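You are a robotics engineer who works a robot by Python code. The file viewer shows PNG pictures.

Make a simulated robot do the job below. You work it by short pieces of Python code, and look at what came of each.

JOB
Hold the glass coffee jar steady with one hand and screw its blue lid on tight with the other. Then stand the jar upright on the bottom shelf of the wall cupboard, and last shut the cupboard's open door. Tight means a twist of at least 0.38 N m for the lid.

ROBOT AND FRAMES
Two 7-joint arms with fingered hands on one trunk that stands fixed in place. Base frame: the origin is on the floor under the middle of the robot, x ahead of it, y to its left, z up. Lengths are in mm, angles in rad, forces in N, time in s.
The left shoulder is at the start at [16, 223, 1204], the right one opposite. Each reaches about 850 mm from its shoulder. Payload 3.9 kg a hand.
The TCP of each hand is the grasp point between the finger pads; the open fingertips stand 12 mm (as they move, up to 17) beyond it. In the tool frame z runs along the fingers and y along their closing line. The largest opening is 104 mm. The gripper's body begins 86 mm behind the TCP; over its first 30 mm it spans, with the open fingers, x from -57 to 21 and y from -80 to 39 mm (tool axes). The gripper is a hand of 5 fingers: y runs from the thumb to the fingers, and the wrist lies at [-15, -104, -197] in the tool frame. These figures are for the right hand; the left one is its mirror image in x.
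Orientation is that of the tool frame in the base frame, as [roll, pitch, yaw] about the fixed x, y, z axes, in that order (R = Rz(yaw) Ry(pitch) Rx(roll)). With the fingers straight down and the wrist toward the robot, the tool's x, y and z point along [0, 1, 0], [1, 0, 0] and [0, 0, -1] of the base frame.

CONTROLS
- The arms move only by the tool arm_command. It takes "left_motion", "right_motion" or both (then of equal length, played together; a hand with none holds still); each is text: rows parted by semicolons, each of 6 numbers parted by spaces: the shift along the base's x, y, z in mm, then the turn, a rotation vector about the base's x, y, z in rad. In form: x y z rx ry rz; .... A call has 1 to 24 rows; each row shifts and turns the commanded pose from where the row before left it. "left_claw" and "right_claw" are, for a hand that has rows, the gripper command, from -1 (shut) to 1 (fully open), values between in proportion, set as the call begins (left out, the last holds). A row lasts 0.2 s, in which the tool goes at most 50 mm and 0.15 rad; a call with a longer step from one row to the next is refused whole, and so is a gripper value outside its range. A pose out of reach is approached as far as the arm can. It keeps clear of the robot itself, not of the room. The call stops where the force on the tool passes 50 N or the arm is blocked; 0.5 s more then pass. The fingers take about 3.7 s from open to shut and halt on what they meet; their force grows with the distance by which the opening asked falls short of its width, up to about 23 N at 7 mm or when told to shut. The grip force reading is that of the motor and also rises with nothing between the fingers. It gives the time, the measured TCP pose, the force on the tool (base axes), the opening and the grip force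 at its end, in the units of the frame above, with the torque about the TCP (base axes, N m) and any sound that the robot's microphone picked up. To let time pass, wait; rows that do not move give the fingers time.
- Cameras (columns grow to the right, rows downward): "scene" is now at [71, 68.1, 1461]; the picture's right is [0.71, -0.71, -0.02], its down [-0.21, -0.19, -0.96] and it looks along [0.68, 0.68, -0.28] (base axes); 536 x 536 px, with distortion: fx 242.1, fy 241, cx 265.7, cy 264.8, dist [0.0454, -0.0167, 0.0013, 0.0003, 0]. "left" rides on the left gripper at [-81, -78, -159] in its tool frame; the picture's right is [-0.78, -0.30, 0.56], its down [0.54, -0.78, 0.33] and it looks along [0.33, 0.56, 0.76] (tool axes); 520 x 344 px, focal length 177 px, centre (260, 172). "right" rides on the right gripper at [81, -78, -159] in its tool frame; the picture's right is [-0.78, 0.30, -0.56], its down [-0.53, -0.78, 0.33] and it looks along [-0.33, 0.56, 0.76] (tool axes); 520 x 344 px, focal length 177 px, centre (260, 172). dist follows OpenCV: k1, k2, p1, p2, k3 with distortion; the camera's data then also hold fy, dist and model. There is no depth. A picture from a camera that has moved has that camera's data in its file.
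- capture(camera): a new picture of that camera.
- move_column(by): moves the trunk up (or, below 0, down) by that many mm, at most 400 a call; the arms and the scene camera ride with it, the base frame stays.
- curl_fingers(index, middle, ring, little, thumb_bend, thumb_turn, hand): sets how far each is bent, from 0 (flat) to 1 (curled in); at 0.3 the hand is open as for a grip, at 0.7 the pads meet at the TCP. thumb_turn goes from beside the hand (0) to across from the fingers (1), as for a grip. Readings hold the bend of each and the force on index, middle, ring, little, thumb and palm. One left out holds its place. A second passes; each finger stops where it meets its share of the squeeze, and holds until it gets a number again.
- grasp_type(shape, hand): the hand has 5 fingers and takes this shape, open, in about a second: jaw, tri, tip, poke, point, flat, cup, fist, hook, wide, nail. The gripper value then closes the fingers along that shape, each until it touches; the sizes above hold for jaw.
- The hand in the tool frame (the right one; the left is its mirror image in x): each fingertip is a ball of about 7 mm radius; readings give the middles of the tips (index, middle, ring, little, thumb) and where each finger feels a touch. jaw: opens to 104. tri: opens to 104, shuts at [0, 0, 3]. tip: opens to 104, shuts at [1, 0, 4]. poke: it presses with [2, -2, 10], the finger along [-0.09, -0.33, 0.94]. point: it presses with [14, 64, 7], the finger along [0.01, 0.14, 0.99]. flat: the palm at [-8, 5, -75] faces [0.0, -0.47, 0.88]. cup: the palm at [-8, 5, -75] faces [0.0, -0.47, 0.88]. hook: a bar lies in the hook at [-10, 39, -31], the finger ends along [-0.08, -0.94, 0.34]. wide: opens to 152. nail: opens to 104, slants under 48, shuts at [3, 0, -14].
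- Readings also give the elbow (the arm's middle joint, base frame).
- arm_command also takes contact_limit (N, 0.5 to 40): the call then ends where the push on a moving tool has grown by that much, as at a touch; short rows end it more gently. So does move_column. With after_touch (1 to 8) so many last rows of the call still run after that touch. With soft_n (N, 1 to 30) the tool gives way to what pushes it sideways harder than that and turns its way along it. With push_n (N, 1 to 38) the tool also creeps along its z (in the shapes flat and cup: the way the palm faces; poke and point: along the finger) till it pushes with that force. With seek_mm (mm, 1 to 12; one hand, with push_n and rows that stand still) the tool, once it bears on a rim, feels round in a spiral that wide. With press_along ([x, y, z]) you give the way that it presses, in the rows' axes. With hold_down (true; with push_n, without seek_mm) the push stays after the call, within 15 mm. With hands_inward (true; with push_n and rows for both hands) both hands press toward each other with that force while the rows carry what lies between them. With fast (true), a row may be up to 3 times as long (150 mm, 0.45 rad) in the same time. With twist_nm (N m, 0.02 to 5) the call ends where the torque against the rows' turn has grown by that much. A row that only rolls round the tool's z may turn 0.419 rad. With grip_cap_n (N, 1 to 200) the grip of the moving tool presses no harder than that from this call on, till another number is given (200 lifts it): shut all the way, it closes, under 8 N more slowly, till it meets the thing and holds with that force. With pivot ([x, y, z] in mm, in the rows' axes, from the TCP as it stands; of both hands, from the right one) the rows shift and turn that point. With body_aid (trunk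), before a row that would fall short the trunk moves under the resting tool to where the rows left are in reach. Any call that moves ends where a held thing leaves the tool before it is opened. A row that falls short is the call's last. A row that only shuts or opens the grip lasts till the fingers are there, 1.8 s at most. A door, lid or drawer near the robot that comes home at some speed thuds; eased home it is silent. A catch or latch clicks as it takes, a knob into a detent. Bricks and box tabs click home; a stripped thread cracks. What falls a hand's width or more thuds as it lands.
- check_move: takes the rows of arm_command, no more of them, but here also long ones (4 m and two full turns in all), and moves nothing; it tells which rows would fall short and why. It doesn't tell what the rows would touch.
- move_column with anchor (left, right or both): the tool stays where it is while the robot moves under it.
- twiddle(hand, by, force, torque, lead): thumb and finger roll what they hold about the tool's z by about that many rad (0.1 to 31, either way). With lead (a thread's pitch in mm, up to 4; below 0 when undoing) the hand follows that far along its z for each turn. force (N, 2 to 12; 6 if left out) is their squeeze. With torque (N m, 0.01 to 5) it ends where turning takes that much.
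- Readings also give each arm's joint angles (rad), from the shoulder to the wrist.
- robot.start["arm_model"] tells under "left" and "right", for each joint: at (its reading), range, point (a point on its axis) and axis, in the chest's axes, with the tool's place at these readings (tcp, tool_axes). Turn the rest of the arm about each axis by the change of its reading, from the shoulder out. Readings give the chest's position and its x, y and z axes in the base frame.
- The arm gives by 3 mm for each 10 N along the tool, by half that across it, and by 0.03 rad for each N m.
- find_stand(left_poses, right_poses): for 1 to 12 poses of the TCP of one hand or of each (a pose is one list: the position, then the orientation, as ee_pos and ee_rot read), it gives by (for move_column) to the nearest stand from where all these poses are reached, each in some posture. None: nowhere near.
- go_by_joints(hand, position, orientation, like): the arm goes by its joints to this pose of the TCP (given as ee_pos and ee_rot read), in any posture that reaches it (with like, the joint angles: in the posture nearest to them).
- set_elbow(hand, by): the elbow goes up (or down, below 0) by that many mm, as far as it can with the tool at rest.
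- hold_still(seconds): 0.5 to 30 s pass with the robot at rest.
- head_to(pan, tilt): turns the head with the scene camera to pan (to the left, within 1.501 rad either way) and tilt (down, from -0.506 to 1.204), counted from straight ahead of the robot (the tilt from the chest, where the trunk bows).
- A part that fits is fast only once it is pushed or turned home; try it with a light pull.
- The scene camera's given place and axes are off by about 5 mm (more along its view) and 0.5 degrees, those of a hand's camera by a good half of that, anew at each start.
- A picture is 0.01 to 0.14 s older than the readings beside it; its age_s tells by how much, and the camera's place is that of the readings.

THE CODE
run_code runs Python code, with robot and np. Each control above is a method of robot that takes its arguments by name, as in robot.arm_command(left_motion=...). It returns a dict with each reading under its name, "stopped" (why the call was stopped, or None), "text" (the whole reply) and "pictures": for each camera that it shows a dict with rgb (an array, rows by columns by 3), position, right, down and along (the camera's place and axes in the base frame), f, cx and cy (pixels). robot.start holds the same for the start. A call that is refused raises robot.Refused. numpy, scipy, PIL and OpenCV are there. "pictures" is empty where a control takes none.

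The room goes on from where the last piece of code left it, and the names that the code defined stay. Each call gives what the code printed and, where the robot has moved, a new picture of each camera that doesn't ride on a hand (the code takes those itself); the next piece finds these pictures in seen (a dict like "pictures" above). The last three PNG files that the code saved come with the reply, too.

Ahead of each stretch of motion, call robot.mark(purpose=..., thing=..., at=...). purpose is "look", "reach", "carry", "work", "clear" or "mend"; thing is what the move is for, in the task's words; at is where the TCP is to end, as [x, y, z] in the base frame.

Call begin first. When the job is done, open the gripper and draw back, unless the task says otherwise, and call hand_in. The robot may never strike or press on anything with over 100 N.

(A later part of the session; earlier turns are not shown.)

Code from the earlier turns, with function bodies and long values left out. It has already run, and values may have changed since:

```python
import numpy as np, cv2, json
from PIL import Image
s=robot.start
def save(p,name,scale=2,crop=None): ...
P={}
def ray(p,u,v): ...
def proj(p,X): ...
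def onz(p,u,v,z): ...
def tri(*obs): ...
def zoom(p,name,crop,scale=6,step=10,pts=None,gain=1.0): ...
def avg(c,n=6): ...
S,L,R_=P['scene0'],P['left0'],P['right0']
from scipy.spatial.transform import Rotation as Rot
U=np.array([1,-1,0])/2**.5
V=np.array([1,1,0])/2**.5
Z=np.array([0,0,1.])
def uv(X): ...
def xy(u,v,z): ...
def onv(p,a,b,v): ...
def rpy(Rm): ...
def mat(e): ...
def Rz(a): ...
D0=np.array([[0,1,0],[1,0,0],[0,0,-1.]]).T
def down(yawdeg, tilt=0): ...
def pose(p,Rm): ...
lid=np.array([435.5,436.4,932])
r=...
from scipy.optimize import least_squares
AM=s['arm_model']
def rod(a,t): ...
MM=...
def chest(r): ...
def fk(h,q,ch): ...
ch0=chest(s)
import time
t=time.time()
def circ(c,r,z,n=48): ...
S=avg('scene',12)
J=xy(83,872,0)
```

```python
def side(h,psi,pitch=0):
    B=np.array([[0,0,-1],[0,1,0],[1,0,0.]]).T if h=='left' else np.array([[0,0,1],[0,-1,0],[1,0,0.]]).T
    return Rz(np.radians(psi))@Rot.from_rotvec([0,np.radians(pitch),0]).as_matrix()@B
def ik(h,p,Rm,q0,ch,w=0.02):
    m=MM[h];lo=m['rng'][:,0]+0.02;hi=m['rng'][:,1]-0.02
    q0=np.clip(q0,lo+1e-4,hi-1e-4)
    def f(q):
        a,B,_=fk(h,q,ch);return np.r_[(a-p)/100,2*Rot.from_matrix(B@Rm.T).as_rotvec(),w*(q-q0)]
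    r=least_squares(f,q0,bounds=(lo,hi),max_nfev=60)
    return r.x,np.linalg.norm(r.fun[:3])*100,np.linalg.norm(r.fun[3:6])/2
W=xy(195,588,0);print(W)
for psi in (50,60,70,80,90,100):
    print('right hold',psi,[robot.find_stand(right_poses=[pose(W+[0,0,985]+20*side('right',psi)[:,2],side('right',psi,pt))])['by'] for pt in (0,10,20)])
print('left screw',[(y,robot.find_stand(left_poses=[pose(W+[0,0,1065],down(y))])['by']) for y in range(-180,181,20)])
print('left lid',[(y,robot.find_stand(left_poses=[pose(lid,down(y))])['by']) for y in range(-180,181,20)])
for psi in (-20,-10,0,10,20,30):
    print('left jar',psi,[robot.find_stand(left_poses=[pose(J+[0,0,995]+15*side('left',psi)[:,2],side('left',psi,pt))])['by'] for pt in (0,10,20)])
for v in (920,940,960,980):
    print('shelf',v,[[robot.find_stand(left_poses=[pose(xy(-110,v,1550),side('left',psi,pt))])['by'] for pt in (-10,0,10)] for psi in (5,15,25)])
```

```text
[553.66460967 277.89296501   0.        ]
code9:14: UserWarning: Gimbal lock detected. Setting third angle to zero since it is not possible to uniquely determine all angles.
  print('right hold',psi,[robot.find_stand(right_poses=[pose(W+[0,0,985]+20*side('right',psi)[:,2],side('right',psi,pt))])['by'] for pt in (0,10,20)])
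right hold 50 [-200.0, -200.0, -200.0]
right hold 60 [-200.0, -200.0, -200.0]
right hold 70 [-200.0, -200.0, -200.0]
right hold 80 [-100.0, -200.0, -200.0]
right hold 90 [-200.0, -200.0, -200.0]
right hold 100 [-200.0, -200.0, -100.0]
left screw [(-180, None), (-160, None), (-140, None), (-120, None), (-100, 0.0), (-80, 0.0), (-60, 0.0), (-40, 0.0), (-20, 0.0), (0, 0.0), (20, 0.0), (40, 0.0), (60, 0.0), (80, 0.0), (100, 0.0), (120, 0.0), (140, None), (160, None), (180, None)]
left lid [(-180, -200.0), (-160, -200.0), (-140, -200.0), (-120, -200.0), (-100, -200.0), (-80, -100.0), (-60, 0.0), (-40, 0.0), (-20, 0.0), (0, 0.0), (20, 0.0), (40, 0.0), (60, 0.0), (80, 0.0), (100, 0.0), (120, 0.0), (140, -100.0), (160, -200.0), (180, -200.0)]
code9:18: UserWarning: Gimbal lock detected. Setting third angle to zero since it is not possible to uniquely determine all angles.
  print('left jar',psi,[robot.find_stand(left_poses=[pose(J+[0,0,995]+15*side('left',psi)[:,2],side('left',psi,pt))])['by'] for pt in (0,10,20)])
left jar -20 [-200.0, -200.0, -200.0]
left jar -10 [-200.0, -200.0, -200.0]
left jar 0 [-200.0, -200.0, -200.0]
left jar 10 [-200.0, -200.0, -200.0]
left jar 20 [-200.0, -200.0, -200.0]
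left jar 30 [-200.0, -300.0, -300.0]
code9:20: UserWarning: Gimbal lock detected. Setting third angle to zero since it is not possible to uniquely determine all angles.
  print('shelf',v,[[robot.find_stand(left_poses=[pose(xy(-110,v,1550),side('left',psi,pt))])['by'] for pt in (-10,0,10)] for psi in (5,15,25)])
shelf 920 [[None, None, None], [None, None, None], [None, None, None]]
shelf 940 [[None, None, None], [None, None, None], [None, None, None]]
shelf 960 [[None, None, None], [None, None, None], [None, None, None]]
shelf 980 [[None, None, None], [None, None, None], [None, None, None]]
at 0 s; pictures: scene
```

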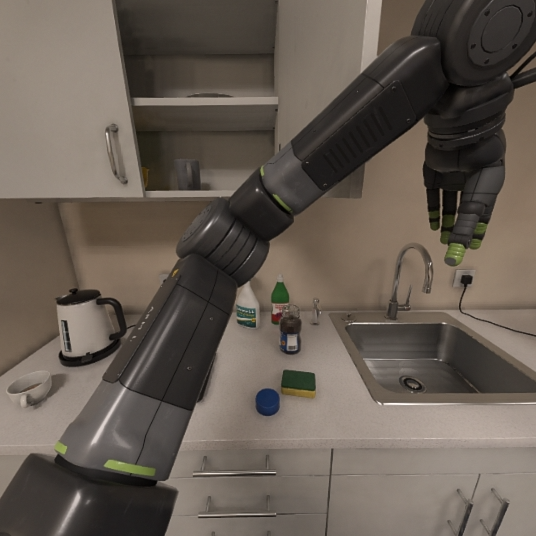

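```python
import warnings;warnings.filterwarnings('ignore')
SH=np.array([16,222,1204.])
for z in (1510,1530,1550):
  for pt in (-15,-1,10):
    out=[]
    for v in (820,840,860,880,900,920,940):
        Rm=side('left',15,pt);p=xy(-130,v,z);w=p+Rm@[15,-104,-197]
        out.append((v,robot.find_stand(left_poses=[pose(p,Rm)])['by'],int(np.linalg.norm(w-SH-[0,0,73]))))
    print(z,pt,out)
def fmt(rows): return '; '.join(' '.join('%.4f'%x for x in r) for r in rows)
def longrows(p0,R0,wps):
    rows=[]
    for p,Rm in wps:
        rows.append(np.r_[p-p0,Rot.from_matrix(Rm@R0.T).as_rotvec()]);p0,R0=p,Rm
    return rows
p0=np.array(s['left_ee_pos']);R0=mat(s['left_ee_rot'])
Rm=side('left',15,-1)
r=robot.check_move(left_motion=fmt(longrows(p0,R0,[(xy(-130,700,1300),Rm)]+[(xy(-130,v,1530-73),Rm) for v in (800,860,880,900,920,940,960,980)])));print(r['text'])
```

```text
1510 -15 [(820, 0.0, 469), (840, 0.0, 488), (860, 0.0, 506), (880, 0.0, 525), (900, 0.0, 544), (920, 0.0, 563), (940, None, 583)]
1510 -1 [(820, 0.0, 480), (840, 0.0, 498), (860, 0.0, 516), (880, 0.0, 534), (900, 0.0, 552), (920, None, 571), (940, None, 589)]
1510 10 [(820, 0.0, 498), (840, 0.0, 515), (860, 0.0, 533), (880, 0.0, 550), (900, None, 568), (920, None, 586), (940, None, 604)]
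1530 -15 [(820, 0.0, 476), (840, 0.0, 495), (860, 0.0, 513), (880, 0.0, 532), (900, 0.0, 551), (920, 0.0, 570), (940, None, 589)]
1530 -1 [(820, 0.0, 489), (840, 0.0, 506), (860, 0.0, 524), (880, 0.0, 542), (900, 0.0, 560), (920, None, 579), (940, None, 597)]
1530 10 [(820, 0.0, 508), (840, 0.0, 525), (860, 0.0, 542), (880, 0.0, 560), (900, None, 577), (920, None, 595), (940, None, 613)]
1550 -15 [(820, 0.0, 485), (840, 0.0, 503), (860, 0.0, 521), (880, 0.0, 539), (900, 0.0, 558), (920, None, 577), (940, None, 595)]
1550 -1 [(820, 0.0, 499), (840, 0.0, 516), (860, 0.0, 533), (880, 0.0, 551), (900, None, 569), (920, None, 587), (940, None, 605)]
1550 10 [(820, 0.0, 519), (840, 0.0, 536), (860, 0.0, 553), (880, None, 570), (900, None, 587), (920, None, 604), (940, None, 622)]
every row is in reach
left fingertips at the last pose, as now bent (base frame): [[588.0, 841.0, 1464.0], [589.0, 842.0, 1447.0], [585.0, 842.0, 1430.0], [567.0, 834.0, 1415.0], [617.0, 728.0, 1458.0]]
at 0 s; pictures: scene
```

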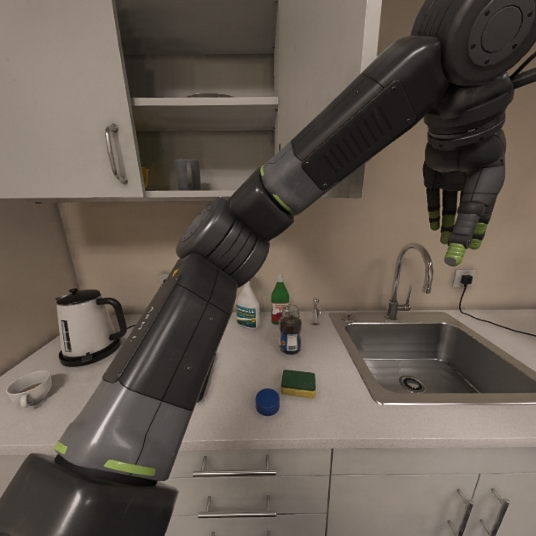

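```python
Rm=side('left',15,-1)
r=robot.check_move(left_motion=fmt(longrows(p0,R0,[(xy(-130,700,1300),Rm)]+[(xy(-130,v,1555),Rm) for v in (800,860,880,900,920,940,960)])));print(r['text'])
for psi in (-10,0,10):
    Rm=side('left',psi,18);g=J+[0,0,990]+15*side('left',psi)[:,2]
    r=robot.check_move(left_motion=fmt(longrows(p0,R0,[(g-200*Rm[:,2]+[0,0,30],Rm),(g-100*Rm[:,2],Rm),(g,Rm)])));print(psi,r['text'])
p1=np.array(s['right_ee_pos']);R1=mat(s['right_ee_rot'])
for psi in (60,70,80,90):
    Rm=side('right',psi,10);g=W+[0,0,985]+20*side('right',psi)[:,2]
    r=robot.check_move(right_motion=fmt(longrows(p1,R1,[(g-200*Rm[:,2]+[0,0,30],Rm),(g-100*Rm[:,2],Rm),(g,Rm)])));print(psi,r['text'])
    q,e,_=ik('right',g,Rm,np.array([1.3,-.2,-1.4,.8,-1,0.3,-.5]),ch0);print(q.round(2),e)
print(r.keys())
```

```text
left hand would fall short: row 7, 8 (row 7: the arm is stretched; short by 12.0 mm and 0.0 rad; no clear posture reaches the last pose from here; with body_aid the robot looks for a place from which the rows are in reach)
left fingertips at the last pose, as now bent (base frame): [[574.0, 827.0, 1562.0], [575.0, 828.0, 1545.0], [571.0, 828.0, 1528.0], [553.0, 820.0, 1513.0], [603.0, 713.0, 1556.0]]
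-10 left hand would fall short: row 2, 3 (row 2: joint 3, 7 at its end (1 is at the shoulder); short by 84.0 mm and 0.0 rad; another posture of the arm reaches the last pose; with body_aid the robot looks for a place from which the rows are in reach)
left fingertips at the last pose, as now bent (base frame): [[704.0, 611.0, 996.0], [700.0, 613.0, 979.0], [691.0, 615.0, 964.0], [668.0, 616.0, 956.0], [681.0, 496.0, 990.0]]
0 left hand would fall short: row 1, 2, 3 (row 1: joint 7 at its end (1 is at the shoulder); short by 9.0 mm and 0.035 rad; another posture of the arm reaches the last pose; with body_aid the robot looks for a place from which the rows are in reach)
left fingertips at the last pose, as now bent (base frame): [[694.0, 615.0, 996.0], [690.0, 616.0, 979.0], [681.0, 617.0, 964.0], [658.0, 614.0, 956.0], [691.0, 498.0, 990.0]]
10 every row is in reach
left fingertips at the last pose, as now bent (base frame): [[684.0, 618.0, 996.0], [679.0, 618.0, 979.0], [670.0, 618.0, 964.0], [648.0, 611.0, 956.0], [701.0, 502.0, 990.0]]
60 right hand would fall short: row 1, 2, 3 (row 1: joint 5 at its end (1 is at the shoulder); short by 82.0 mm and 0.262 rad; another posture of the arm reaches the last pose; with body_aid the robot looks for a place from which the rows are in reach)
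right fingertips at the last pose, as now bent (base frame): [[615.0, 270.0, 991.0], [615.0, 268.0, 974.0], [611.0, 262.0, 958.0], [599.0, 244.0, 946.0], [513.0, 327.0, 985.0]]
[ 1.61 -0.38 -2.19  1.11 -2.84  0.94  0.35] 15.523631401647942
70 right hand would fall short: row 1, 2, 3 (row 1: joint 5 at its end (1 is at the shoulder); short by 81.0 mm and 0.262 rad; another posture of the arm reaches the last pose; with body_aid the robot looks for a place from which the rows are in reach)
right fingertips at the last pose, as now bent (base frame): [[616.0, 281.0, 991.0], [616.0, 278.0, 974.0], [613.0, 272.0, 958.0], [604.0, 253.0, 946.0], [505.0, 319.0, 985.0]]
[ 0.64 -0.38 -0.61  0.99 -2.84  0.23 -1.87] 14.311241920175185
80 right hand would fall short: row 2, 3 (row 2: the arm would meet the robot's body; short by 4.0 mm and 0.0 rad; another posture of the arm reaches the last pose; with body_aid the robot looks for a place from which the rows are in reach)
right fingertips at the last pose, as now bent (base frame): [[614.0, 292.0, 991.0], [615.0, 289.0, 974.0], [614.0, 283.0, 958.0], [608.0, 262.0, 946.0], [499.0, 310.0, 985.0]]
[ 0.66 -0.38 -0.64  1.   -2.84  0.29 -1.85] 3.5809229214582223
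90 every row is in reach
right fingertips at the last pose, as now bent (base frame): [[611.0, 302.0, 991.0], [612.0, 300.0, 974.0], [612.0, 293.0, 958.0], [610.0, 272.0, 946.0], [494.0, 300.0, 985.0]]
[ 1.53 -0.28 -2.3   0.96 -0.72 -0.51 -2.04] 0.05929921137717545
dict_keys(['stopped', 'text', 'every row is in reach', 'right fingertips at the last pose, as now bent (base frame)', 'pictures'])
at 0 s; pictures: scene
```

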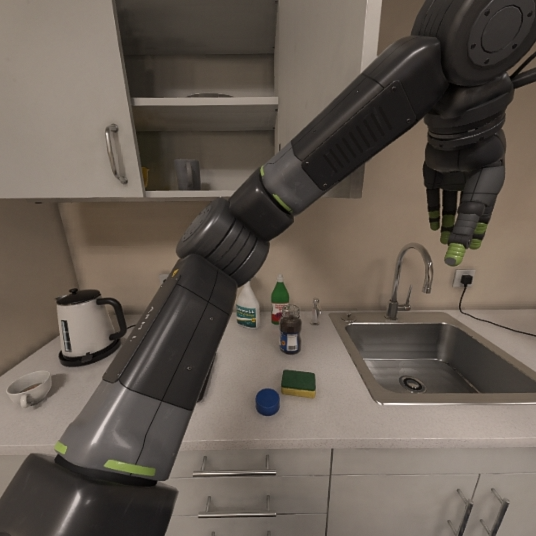

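```python
def swivel(h,q,ch):
    _,_,pts=fk(h,q,ch);sh,el,wr=pts[1],pts[3],pts[5]
    a=(wr-sh)/np.linalg.norm(wr-sh);e=el-sh-((el-sh)@a)*a
    dn=-Z+(Z@a)*a;dn/=np.linalg.norm(dn);out=np.cross(a,dn)*(1 if h=='left' else -1)
    return np.degrees(np.arctan2(e@out,e@dn))
def ik_sw(h,p,Rm,sw,ch,q0):
    m=MM[h];lo=m['rng'][:,0]+0.01;hi=m['rng'][:,1]-0.01
    lo=lo.copy();hi=hi.copy();lo[[4,6]]=-7;hi[[4,6]]=7
    def f(q):
        a,B,_=fk(h,q,ch);return np.r_[(a-p)/100,2*Rot.from_matrix(B@Rm.T).as_rotvec(),0.1*np.radians(swivel(h,q,ch)-sw)]
    r=least_squares(f,np.clip(q0,lo+1e-3,hi-1e-3),bounds=(lo,hi),max_nfev=100)
    q=r.x.copy();q[[4,6]]=(q[[4,6]]+np.pi)%(2*np.pi)-np.pi
    return q,np.linalg.norm(r.fun[:3])*100
def flip(q):
    q=q.copy();q[4]+=np.pi;q[6]+=np.pi;q[5]*=-1;q[[4,6]]=(q[[4,6]]+np.pi)%(2*np.pi)-np.pi;return q
np.set_printoptions(suppress=True,linewidth=200,precision=3)
print('start swivel',swivel('left',s['left_joint angles'],ch0),swivel('right',s['right_joint angles'],ch0))
W=xy(230,585,0)
for dz in (0,-80):
  ch=(ch0[0]+[0,0,dz],ch0[1])
  for psi in (70,85,100):
    Rm=side('right',psi,12);g=W+[0,0,985]+20*side('right',psi)[:,2]
    for sw in (30,60,90):
        q,e=ik_sw('right',g,Rm,sw,ch,np.array([1.0,-.2,-1.2,1,-1,0.3,-1.5]));print(dz,'R',psi,sw,q.round(2),round(e,1),uv(fk('right',q,ch)[2][3]))
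  for psi in (-10,10):
    Rm=side('left',psi,18);g=J+[0,0,990]+15*side('left',psi)[:,2]
    for sw in (30,60,90):
        q,e=ik_sw('left',g,Rm,sw,ch,np.array([1.0,.6,-1.2,1,1,-0.3,1.5]));print(dz,'L',psi,sw,q.round(2),round(e,1),uv(fk('left',q,ch)[2][3]))
```

```text
start swivel 84.7215773064073 99.68947701935647
0 R 70 30 [ 0.79 -0.26 -0.97  1.06  2.69  0.51 -0.75] 0.0 [258.   83.1 987.8]
0 R 70 60 [ 1.03 -0.16 -1.38  1.06 -0.39 -0.62  2.86] 0.0 [ 311.    96.8 1036.5]
0 R 70 90 [ 1.28 -0.17 -1.8   1.06 -0.27 -0.71 -3.01] 0.0 [ 331.6  119.4 1102.9]
0 R 85 30 [ 0.83 -0.21 -0.89  1.   -2.78  0.28 -1.57] 0.0 [277.5  80.8 994.4]
0 R 85 60 [ 1.05 -0.11 -1.33  1.    2.98  0.25 -0.56] 0.0 [ 328.4   88.5 1040.3]
0 R 85 90 [ 1.29 -0.1  -1.77  1.    2.62  0.35  0.29] 0.0 [ 349.8  107.5 1103. ]
0 R 100 30 [ 0.92 -0.23 -0.81  0.79 -1.59  0.41 -2.78] 0.0 [ 287.5   96.8 1019.3]
0 R 100 60 [ 1.09 -0.13 -1.27  0.79 -0.9   0.21 -3.  ] 0.0 [ 326.9   98.9 1054.9]
0 R 100 90 [ 1.28 -0.12 -1.74  0.79  0.66  0.18  2.19] 0.0 [ 344.4  111.4 1103.4]
0 L -10 30 [ 0.66  0.6  -0.05  1.07 -0.02 -0.5   1.92] 0.0 [-149.6  422.9  997.4]
0 L -10 60 [ 0.76  0.84 -0.57  1.07 -0.07 -0.52  2.48] 0.0 [-196.1  452.  1047.6]
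0 L -10 90 [ 1.1   0.99 -1.3   1.07 -0.1  -0.54  3.03] 0.0 [-208.9  477.8 1116.2]
0 L 10 30 [ 0.75  0.51 -0.18  1.03 -0.55 -0.83  2.46] 0.0 [-111.5  424.4 1002.2]
0 L 10 60 [ 0.88  0.73 -0.72  1.03 -0.29 -0.94  2.77] 0.0 [-152.1  457.9 1050.4]
0 L 10 90 [ 1.19  0.85 -1.4   1.03 -0.02 -0.99  3.09] 0.0 [-161.1  483.8 1116.3]
-80 R 70 30 [ 0.87 -0.27 -0.91  1.2   2.91  0.68 -0.96] 0.0 [269.1  96.1 927.9]
-80 R 70 60 [ 1.13 -0.14 -1.3   1.2   2.98  0.74 -0.5 ] 0.0 [329.  103.9 985.7]
-80 R 70 90 [ 1.41 -0.12 -1.71  1.2   3.08  0.77 -0.05] 0.0 [ 351.8  119.  1064.6]
-80 R 85 30 [ 0.91 -0.21 -0.84  1.15 -2.78  0.49 -1.52] 0.0 [290.1  91.3 933.9]
-80 R 85 60 [ 1.14 -0.08 -1.26  1.15 -2.95  0.4  -0.86] 0.0 [347.8  92.9 989.2]
-80 R 85 90 [ 1.42 -0.05 -1.69  1.15  3.05  0.39 -0.08] 0.0 [ 370.9  104.9 1064.7]
-80 R 100 30 [ 0.99 -0.21 -0.77  0.97 -1.95  0.51 -2.35] 0.0 [302.2 100.9 955.5]
-80 R 100 60 [ 1.18 -0.08 -1.22  0.97 -1.62  0.27 -2.21] 0.0 [ 350.2   97.8 1001.8]
-80 R 100 90 [ 1.42 -0.05 -1.67  0.97  0.02  0.05  2.89] 0.0 [ 370.1  105.6 1065.1]
-80 L -10 30 [ 0.74  0.65 -0.06  1.2   0.09 -0.69  1.82] 0.0 [-153.5  440.2  941. ]
-80 L -10 60 [ 0.87  0.92 -0.59  1.2   0.14 -0.66  2.31] 0.0 [-207.5  465.   998.9]
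-80 L -10 90 [ 1.3   1.07 -1.4   1.2   0.15 -0.61  2.82] 0.0 [-224.7  483.2 1078.1]
-80 L 10 30 [ 0.83  0.56 -0.19  1.16 -0.4  -0.97  2.29] 0.0 [-113.7  441.3  945.4]
-80 L 10 60 [ 0.99  0.8  -0.73  1.16 -0.14 -1.05  2.62] 0.0 [-162.4  471.9 1001.5]
-80 L 10 90 [ 1.36  0.93 -1.47  1.16  0.12 -1.06  2.96] 0.0 [-176.7  491.5 1078.1]
at 0 s; pictures: none, as the robot has not moved
```

```python
def warp(p,o,ea,eb,ra,rb,name,res=4,gain=1.5,grid=20,circles=()):
    a=np.arange(ra[0],ra[1],1/res);b=np.arange(rb[1],rb[0],-1/res)
    A,B=np.meshgrid(a,b);X=o+A.reshape(-1,1)*ea+B.reshape(-1,1)*eb
    q=proj(p,X).astype(np.float32);q[(X-p['position'])@p['along']<1]=-10
    im=cv2.remap(np.ascontiguousarray(p['rgb']),q[:,0].reshape(A.shape),q[:,1].reshape(A.shape),cv2.INTER_CUBIC)
    im=np.clip(im.astype(float)*gain,0,255).astype(np.uint8)
    for x in range(int(np.ceil(ra[0]/grid))*grid,int(ra[1]),grid):
        cv2.putText(im,str(x),(int((x-ra[0])*res)-12,12),0,0.38,(255,255,0),1)
        for y in range(int(np.ceil(rb[0]/grid))*grid,int(rb[1]),grid):
            cv2.circle(im,(int((x-ra[0])*res),int((rb[1]-y)*res)),1,(255,255,0),-1)
            cv2.putText(im,str(y),(2,int((rb[1]-y)*res)+4),0,0.38,(255,255,0),1)
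    for (x,y,r) in circles: cv2.circle(im,(int((x-ra[0])*res),int((rb[1]-y)*res)),int(r*res),(255,0,0),1)
    if name: Image.fromarray(im).save(name)
    return im
warp(R_,p1,R1[:,1],R1[:,2],(-100,100),(-130,50),'a.png',circles=[(0,-15,38),(-59,2,7),(58,3,7)],gain=1.8)
zoom(S,'b.png',(400,90,536,280),5,20,gain=2)
```

```text
at 0 s; pictures: a.png, b.png
```

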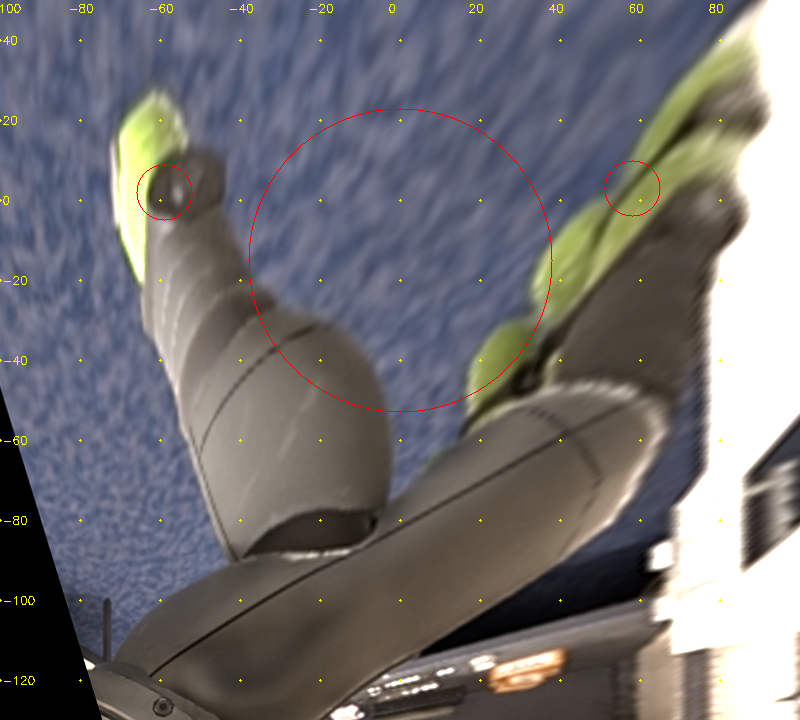

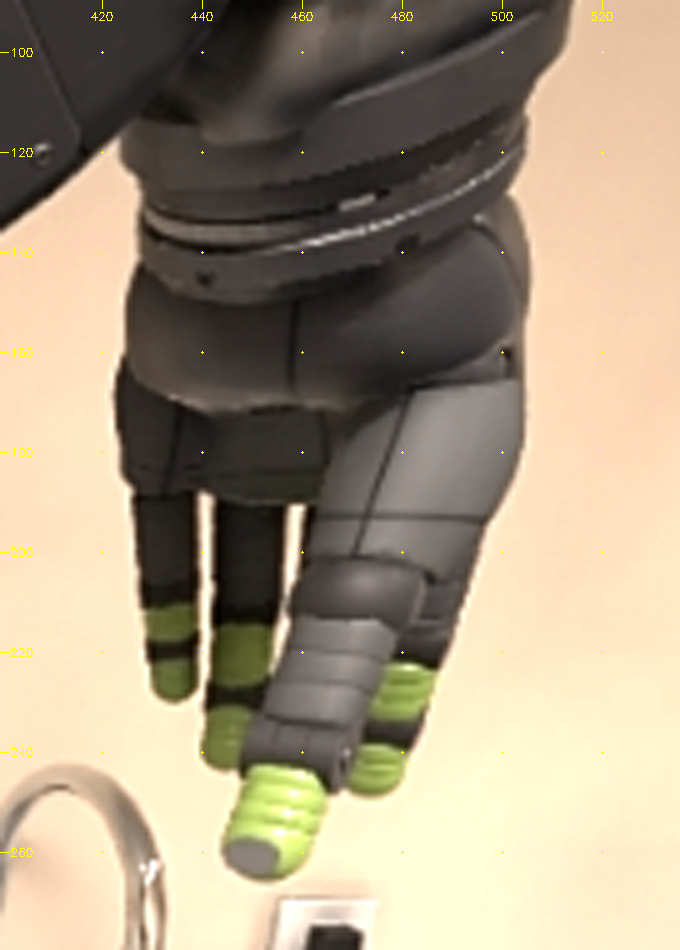

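```python
HINGE=np.array([56,860.]);EDGE=np.array([130,458.])
def door_dist(X):
    a=np.atleast_2d(uv(X));d=EDGE-HINGE
    t=np.clip((a[:,:2]-HINGE)@d/(d@d),0,1);hz=np.linalg.norm(a[:,:2]-HINGE-np.outer(t,d),axis=1)
    return np.hypot(hz,np.maximum(0,1455-a[:,2]))
def body(h,q,ch):
    p,Rm,pts=fk(h,q,ch);sg=-1 if h=='left' else 1
    X=[pts[1]+(pts[3]-pts[1])*t for t in (.5,.75,1)]+[pts[3]+(pts[5]-pts[3])*t for t in (.25,.5,.75,1)]+[pts[6]]
    X+=[p+Rm@np.array([sg*a,b,c]) for a,b,c in [(-15,-30,-110),(-15,20,-80),(81,-78,-159),(6,59,3),(-43,57,-19),(0,-60,2)]]
    return np.array(X),np.array([55,55,55,45,45,45,55,50,45,45,30,12,12,12])
psiJ=0
RJ=side('left',psiJ,18);gJ=J+[0,0,990]+11*side('left',psiJ)[:,2]
pre=gJ-120*RJ[:,2]
qpre,e=ik_sw('left',pre,RJ,45,ch0,np.array([.8,.7,-.5,1,0,-0.7,2.3]));print(qpre,e,pre)
q0=np.array(s['left_joint angles'])
for t in np.linspace(0,1,11):
    q=q0+(qpre-q0)*t;X,rad=body('left',q,ch0);p,Rm,pts=fk('left',q,ch0)
    print(round(t,1),uv(p),uv(pts[5]),uv(pts[3]),(door_dist(X)-rad).min().round(),(X[:,2]-rad).min().round())
```

```text
[ 0.262  0.786  0.039  1.679 -0.127 -0.926  2.27 ] 3.769165057780902e-09 [ 572.16   557.907 1027.082]
0.0 [ 250.9  404.3 1387.9] [ 166.4  341.5 1585.2] [ -55.9  419.7 1394.7] 54.0 1244.0
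0.1 [ 287.7  441.8 1352.4] [ 177.9  388.5 1539.8] [ -45.3  447.6 1343.5] 10.0 1219.0
0.2 [ 314.1  483.8 1315.8] [ 182.2  433.4 1489.3] [ -42.5  467.8 1288.8] -22.0 1192.0
0.3 [ 327.5  531.2 1277. ] [ 178.7  475.  1434.3] [ -47.8  479.9 1232.9] 0.0 1164.0
0.4 [ 325.7  582.9 1235. ] [ 167.1  511.8 1375.9] [ -61.   483.9 1178.2] 37.0 1123.0
0.5 [ 306.7  636.4 1190.2] [ 147.2  542.6 1315.9] [ -81.6  480.4 1127. ] 88.0 1072.0
0.6 [ 270.1  687.5 1144.5] [ 119.1  566.3 1256.6] [-108.8  470.1 1081.5] 143.0 1026.0
0.7 [ 217.5  732.  1101.3] [  83.7  582.6 1200.4] [-141.4  454.  1043.3] 171.0 988.0
0.8 [ 152.4  766.5 1064.9] [  42.1  591.4 1149.8] [-178.1  433.5 1014. ] 209.0 959.0
0.9 [  80.9  788.9 1039.4] [  -3.9  593.2 1107. ] [-217.3  409.9  994.2] 252.0 939.0
1.0 [  10.1  799.1 1027.1] [ -52.   589.3 1073.8] [-257.3  385.   984.6] 293.0 930.0
at 0 s; pictures: none, as the robot has not moved
```

```python
from scipy.interpolate import CubicSpline,PchipInterpolator
from scipy.spatial.transform import RotationSpline,Slerp
last=s
def cur(h): return np.array(last[h+'_ee_pos'],float),mat(last[h+'_ee_rot'])
def slerp(A,B,t): return Rot.from_rotvec(t*Rot.from_matrix(B@A.T).as_rotvec()).as_matrix()@A
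def path(start,wps,n=None,vmax=44,wmax=0.135,ease=(1,1)):
    ps=np.array([start[0]]+[w[0] for w in wps],float);Rs=Rot.from_matrix([start[1]]+[w[1] for w in wps])
    d=np.maximum(np.linalg.norm(np.diff(ps,axis=0),axis=1)/vmax,(Rs[1:]*Rs[:-1].inv()).magnitude()/wmax)+1e-6
    t=np.r_[0,np.cumsum(d)];fp=PchipInterpolator(t,np.c_[ps@U,ps@V,ps[:,2]]);fr=Slerp(t,Rs)
    B=np.array([U,V,Z])
    tt=np.linspace(0,t[-1],600);pp=fp(tt);rr=fr(tt)
    c=np.r_[0,np.cumsum(np.maximum(np.linalg.norm(np.diff(pp,axis=0),axis=1)/vmax,(rr[1:]*rr[:-1].inv()).magnitude()/wmax)+1e-9)]
    def wts(n):
        w=np.ones(n)
        if n>2:
            if ease[0]: w[0]=.45
            if ease[1]: w[-1]=.35
        if n>5:
            if ease[0]: w[1]=.85
            if ease[1]: w[-2]=.75
        return w
    m=1
    while wts(m).sum()<c[-1]: m+=1
    n=max(n or 0,m);w=wts(n);ts=np.clip(np.interp(np.cumsum(w)/w.sum()*c[-1],c,tt),0,t[-1])
    return [(fp(x)@B,fr(x).as_matrix()) for x in ts]
def sim(h,poses,q=None,ch=None,every=2):
    q=np.array(last[h+'_joint angles']) if q is None else q;ch=ch or chest(last)
    for i,(p,Rm) in enumerate(poses):
        q,e,er=ik(h,p,Rm,q,ch);X,rad=body(h,q,ch)
        if i%every==0 or i==len(poses)-1: print(i,uv(p).round(),'wr',uv(X[6]).round(),'el',uv(X[2]).round(),q.round(2),'sw',round(swivel(h,q,ch)),'err',round(e,1),'door',(door_dist(X)-rad).min().round(),'low',(X[:,2]-rad).min().round())
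    return q
def show(r,hs=('left','right')):
    print('t',r.get('time'),'stopped:',r['stopped'])
    for h in hs:
        print(h,'pos',r[h+'_ee_pos'],'uv',uv(r[h+'_ee_pos']),'rot',r[h+'_ee_rot'],'F',r[h+'_contact_force'],'M',r[h+'_moment'],'w',r[h+'_width'],'g',r[h+'_gripper_force'])
        print('   ff',r[h+'_finger forces'],'q',r[h+'_joint angles'],'el',uv(r[h+'_elbow']),'sw',round(swivel(h,r[h+'_joint angles'],chest(r))))
    for k in r:
        if k not in s: print('  *',k,r[k])
def cmd(**k):
    global last
    r=robot.arm_command(**k);last=r;return r
def rowsof(h,poses): return fmt(longrows(*cur(h),poses))
WL=np.array([15,-104,-197.]);WR=np.array([-15,-104,-197.])
psiJ=5;RJ=side('left',psiJ,18);gJ=J+[0,0,990]+11*side('left',psiJ)[:,2];pre=gJ-125*RJ[:,2]
Ra,Rb=slerp(R0,RJ,.35),slerp(R0,RJ,.7)
PL=path(cur('left'),[(xy(100,345,1400)-Ra@WL,Ra),(xy(10,440,1230)-Rb@WL,Rb),(pre,RJ)])
RH=side('right',92,18);gH=W+[0,0,988]+12*side('right',92)[:,2];preH=gH-190*RH[:,2]
PR=path(cur('right'),[(preH,side('right',100,22))],n=len(PL))
print(len(PL),len(PR));sim('left',PL);sim('right',PR)
print(robot.check_move(left_motion=rowsof('left',PL))['text'])
print(robot.check_move(right_motion=rowsof('right',PR))['text'])
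```

```text
18 18
0 [ 250.  408. 1375.] wr [ 161.  341. 1568.] el [ -64.  429. 1386.] [ 2.21  0.45 -1.25  1.41  1.47 -1.86  0.98] sw 85 err 0.0 door 54.0 low 1240.0
2 [ 245.  422. 1329.] wr [ 137.  337. 1505.] el [ -96.  456. 1353.] [ 2.13  0.6  -1.27  1.7   1.36 -1.78  1.3 ] sw 85 err 0.0 door 44.0 low 1223.0
4 [ 232.  448. 1282.] wr [ 112.  341. 1437.] el [-131.  476. 1316.] [ 2.02  0.74 -1.3   1.95  1.18 -1.72  1.61] sw 85 err 0.0 door 48.0 low 1205.0
6 [ 212.  483. 1238.] wr [  88.  352. 1370.] el [-168.  487. 1278.] [ 1.91  0.88 -1.34  2.13  0.97 -1.69  1.88] sw 85 err 0.0 door 83.0 low 1186.0
8 [ 170.  540. 1198.] wr [  51.  385. 1307.] el [-227.  484. 1239.] [ 1.78  1.09 -1.39  2.24  0.73 -1.6   2.09] sw 84 err 0.0 door 91.0 low 1166.0
10 [ 126.  601. 1161.] wr [  18.  426. 1250.] el [-280.  467. 1212.] [ 1.64  1.27 -1.45  2.25  0.5  -1.46  2.3 ] sw 86 err 0.0 door 125.0 low 1133.0
12 [  86.  662. 1119.] wr [  -4.  470. 1190.] el [-307.  454. 1197.] [ 1.5   1.36 -1.52  2.16  0.28 -1.33  2.57] sw 90 err 0.0 door 178.0 low 1092.0
14 [  50.  724. 1075.] wr [ -20.  519. 1132.] el [-310.  452. 1186.] [ 1.38  1.37 -1.57  1.98  0.11 -1.23  2.87] sw 95 err 0.0 door 231.0 low 1038.0
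16 [  20.  778. 1036.] wr [ -28.  565. 1085.] el [-303.  448. 1136.] [ 0.83  1.28 -1.03  1.77 -0.03 -1.16  2.98] sw 89 err 0.0 door 278.0 low 991.0
17 [  14.  789. 1029.] wr [ -30.  575. 1075.] el [-300.  445. 1121.] [ 0.73  1.24 -0.91  1.72 -0.06 -1.14  2.98] sw 86 err 0.0 door 287.0 low 982.0
0 [ 350.  166. 1377.] wr [ 293.   77. 1574.] el [ 414. -156. 1423.] [ 2.51  0.64 -1.48  1.68 -1.3   1.77 -2.04] sw 99 err 0.0 door 284.0 low 1259.0
2 [ 351.  201. 1338.] wr [ 315.   95. 1532.] el [ 434. -151. 1399.] [ 2.4   0.67 -1.48  1.76 -1.34  1.6  -1.95] sw 97 err 0.0 door 274.0 low 1247.0
4 [ 351.  240. 1297.] wr [ 338.  115. 1482.] el [ 452. -143. 1371.] [ 2.27  0.7  -1.49  1.82 -1.39  1.42 -1.87] sw 95 err 0.0 door 265.0 low 1232.0
6 [ 352.  278. 1256.] wr [ 361.  136. 1429.] el [ 468. -133. 1340.] [ 2.14  0.72 -1.52  1.86 -1.48  1.22 -1.8 ] sw 94 err 0.0 door 261.0 low 1217.0
8 [ 352.  316. 1214.] wr [ 383.  159. 1371.] el [ 480. -120. 1306.] [ 1.99  0.72 -1.54  1.86 -1.57  1.01 -1.76] sw 93 err 0.0 door 264.0 low 1192.0
10 [ 352.  354. 1173.] wr [ 402.  184. 1310.] el [ 488. -104. 1270.] [ 1.84  0.69 -1.56  1.82 -1.65  0.81 -1.73] sw 92 err 0.0 door 277.0 low 1144.0
12 [ 353.  392. 1132.] wr [ 420.  212. 1246.] el [ 490.  -82. 1230.] [ 1.69  0.64 -1.57  1.73 -1.7   0.6  -1.75] sw 91 err 0.0 door 301.0 low 1097.0
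14 [ 353.  430. 1090.] wr [ 435.  242. 1179.] el [ 484.  -57. 1185.] [ 1.52  0.57 -1.55  1.58 -1.64  0.41 -1.89] sw 89 err 0.0 door 333.0 low 1050.0
16 [ 353.  463. 1054.] wr [ 446.  270. 1119.] el [ 467.  -32. 1126.] [ 1.32  0.46 -1.41  1.4  -1.42  0.34 -2.24] sw 80 err 0.0 door 368.0 low 1010.0
17 [ 353.  470. 1047.] wr [ 448.  276. 1107.] el [ 460.  -26. 1112.] [ 1.27  0.43 -1.36  1.35 -1.37  0.35 -2.33] sw 77 err 0.0 door 375.0 low 1002.0
every row is in reach
left fingertips at the last pose, as now bent (base frame): [[566.0, 606.0, 1034.0], [562.0, 607.0, 1018.0], [553.0, 607.0, 1003.0], [531.0, 602.0, 994.0], [574.0, 489.0, 1029.0]]
every row is in reach
right fingertips at the last pose, as now bent (base frame): [[638.0, 97.0, 1052.0], [640.0, 92.0, 1035.0], [641.0, 82.0, 1021.0], [643.0, 59.0, 1014.0], [523.0, 74.0, 1047.0]]
at 0 s; pictures: scene
```

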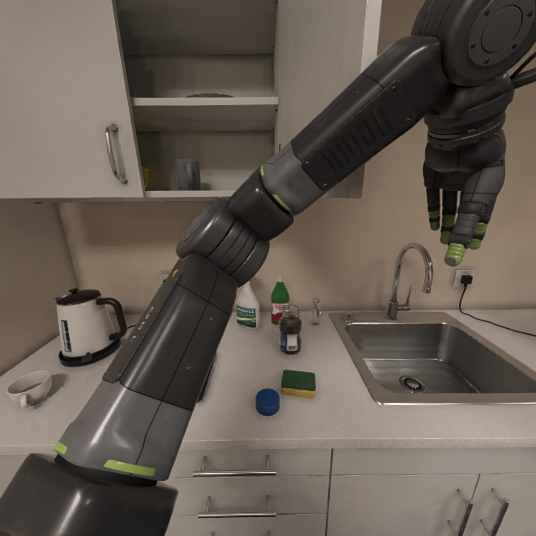

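```python
PR=path(cur('right'),[(preH+[0,0,10],side('right',100,24))])
PL=path(cur('left'),[(xy(100,345,1400)-Ra@WL,Ra),(xy(10,440,1230)-Rb@WL,Rb)],n=len(PR))
print(len(PL),len(PR))
c=robot.check_move(left_motion=rowsof('left',PL),right_motion=rowsof('right',PR));print(c['text'])
if c.get('every row is in reach') is not None or 'every row is in reach' in c['text']:
    robot.mark(purpose='reach',thing='glass coffee jar',at=[float(x) for x in gJ])
    r=cmd(left_motion=rowsof('left',PL),right_motion=rowsof('right',PR));show(r);print(r['chest position'],r['chest axes'])
    for c in ['scene','left','right']: P[c+'1']=avg(c,4);save(P[c+'1'],c+'.png',2)
```

```text
13 12
Traceback (most recent call last):
  File "code16", line 5, in <module>
    c=robot.check_move(left_motion=rowsof('left',PL),right_motion=rowsof('right',PR));print(c['text'])
Refused: give rows for one hand, or as many for the one as for the other
at 0 s; pictures: none, as the robot has not moved
```

```python
def both(wl,wr,**k):
    n=max(len(path(cur('left'),wl,**k)),len(path(cur('right'),wr,**k)))
    return path(cur('left'),wl,n=n,**k),path(cur('right'),wr,n=n,**k)
def ok(**k):
    c=robot.check_move(**k);t=c['text'].split('\n')[0];print(t);return 'every row is in reach' in c['text']
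PL,PR=both([(xy(100,345,1400)-Ra@WL,Ra),(xy(10,440,1230)-Rb@WL,Rb)],[(preH+[0,0,10],side('right',100,24))])
k=dict(left_motion=rowsof('left',PL),right_motion=rowsof('right',PR))
if ok(**k):
    robot.mark(purpose='reach',thing='glass coffee jar',at=[float(x) for x in gJ])
    r=cmd(**k);show(r);print(r['chest position'],r['chest axes'])
    for c in ['scene','left','right']: P[c+'1']=avg(c,4);save(P[c+'1'],c+'.png',2)
```

```text
every row is in reach
t 3.9 stopped: None
left pos [517.1, 359.2, 1149.7] uv [ 111.7  619.6 1149.7] rot [2.774, 0.872, 2.464] F [-0.1, 0.1, -0.6] M [0.04, -0.01, 0.01] w 103.6 g 0.1
   ff [0.1, 0.0, 0.1, 0.1, 0.0, 0.1] q [1.672, 1.304, -1.546, 2.239, 0.44, -1.421, 2.396] el [-293.   461.9 1211.9] sw 88
right pos [581.4, 83.2, 1056.2] uv [ 352.3  469.9 1056.2] rot [-3.138, -1.146, 1.743] F [0.0, 0.9, -0.4] M [0.01, 0.0, 0.01] w 103.8 g 0.0
   ff [0.0, 0.0, 0.1, 0.0, 0.0, 0.1] q [1.356, 0.457, -1.445, 1.393, -1.408, 0.339, -2.232] el [ 468.8  -28.3 1135. ] sw 82
  * left joints allow a turn about the tool's z of [6.283, -1.047]
  * right joints allow a turn about the tool's z of [1.745, 0.0]
[-21.7, 1.1, 1203.3] [[0.9997, 0.0, -0.0224], [0.0, 1.0, -0.0012], [0.0224, 0.0012, 0.9997]]
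at 4 s; pictures: scene, scene.png, left.png, right.png
```

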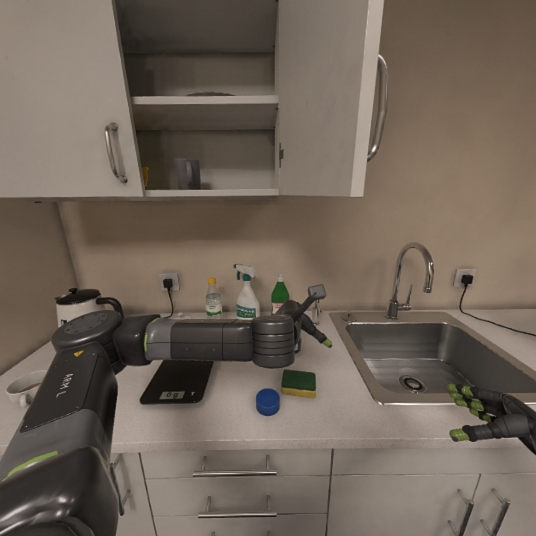

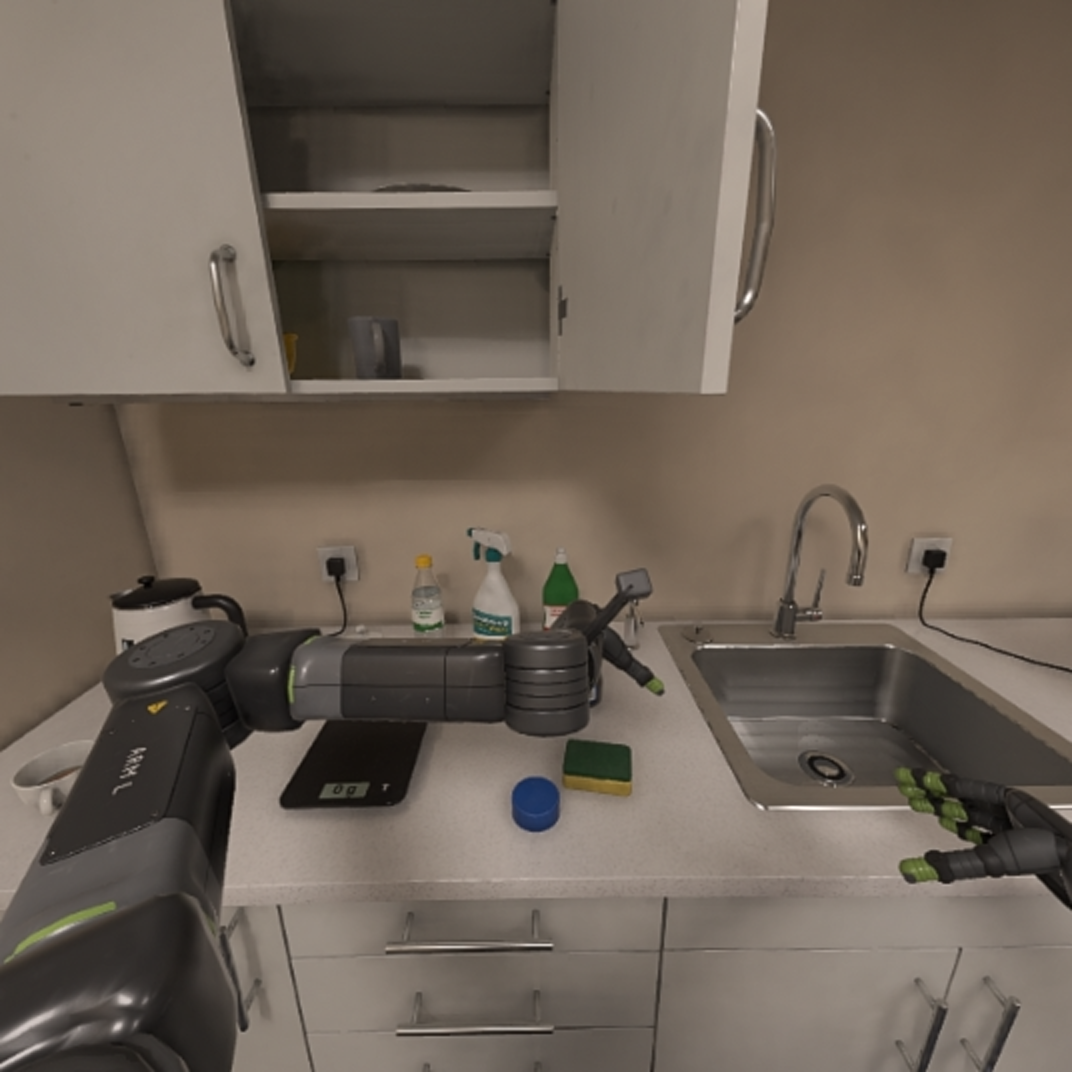

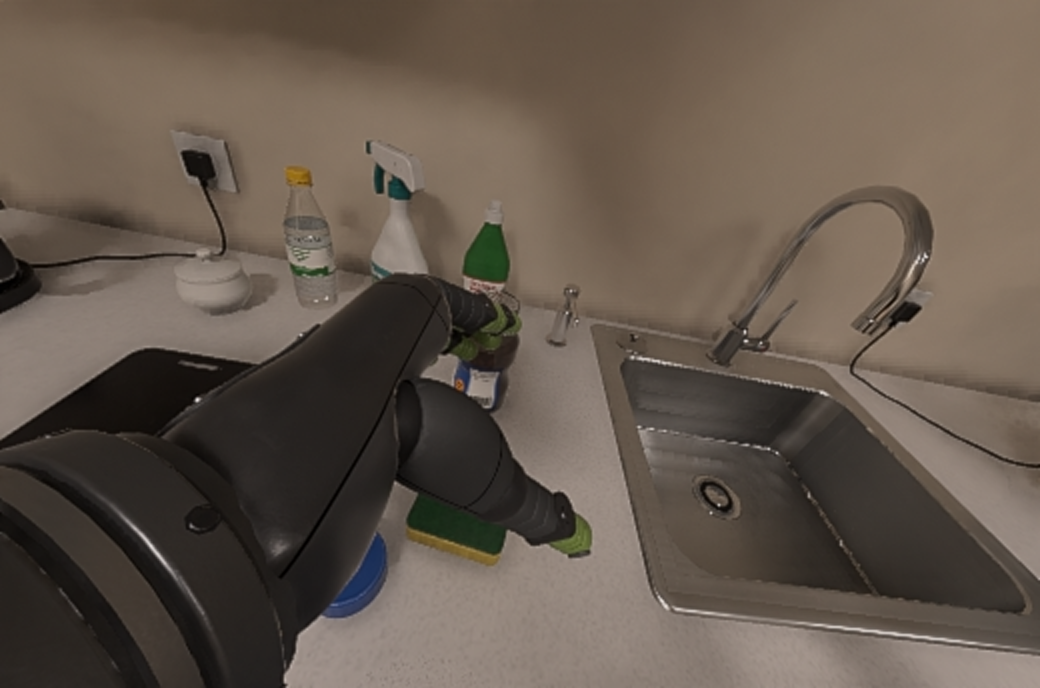

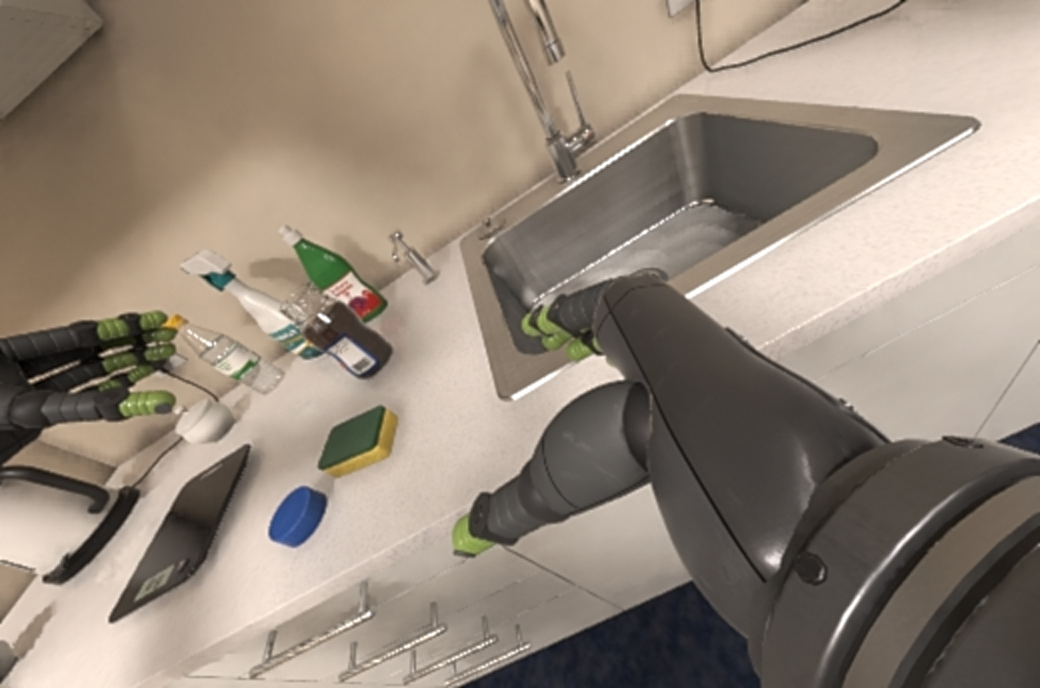

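```python
S1,L1,R1_=P['scene1'],P['left1'],P['right1']
jm=lambda J,z0=912:np.vstack([circ(J,36,z0+2),circ(J,38,z0+108),circ(J,30,z0+159)])
lm=lambda c,z0=912,r=31.5,h=24:np.vstack([circ(c,r,z0),circ(c,r,z0+h)])
lid=onz(S,267.1,401.7,924);print(lid,uv(lid))
zoom(R1_,'a.png',(120,100,230,200),9,10,pts=jm(J))
zoom(R1_,'b.png',(120,190,230,290),9,10,pts=lm(lid))
zoom(L1,'c.png',(150,90,350,320),4,10,pts=np.vstack([jm(J),lm(lid)]),gain=1.5)
```

```text
[439.021 442.04  924.   ] [ -2.1 623.  924. ]
at 4 s; pictures: a.png, b.png, c.png
```

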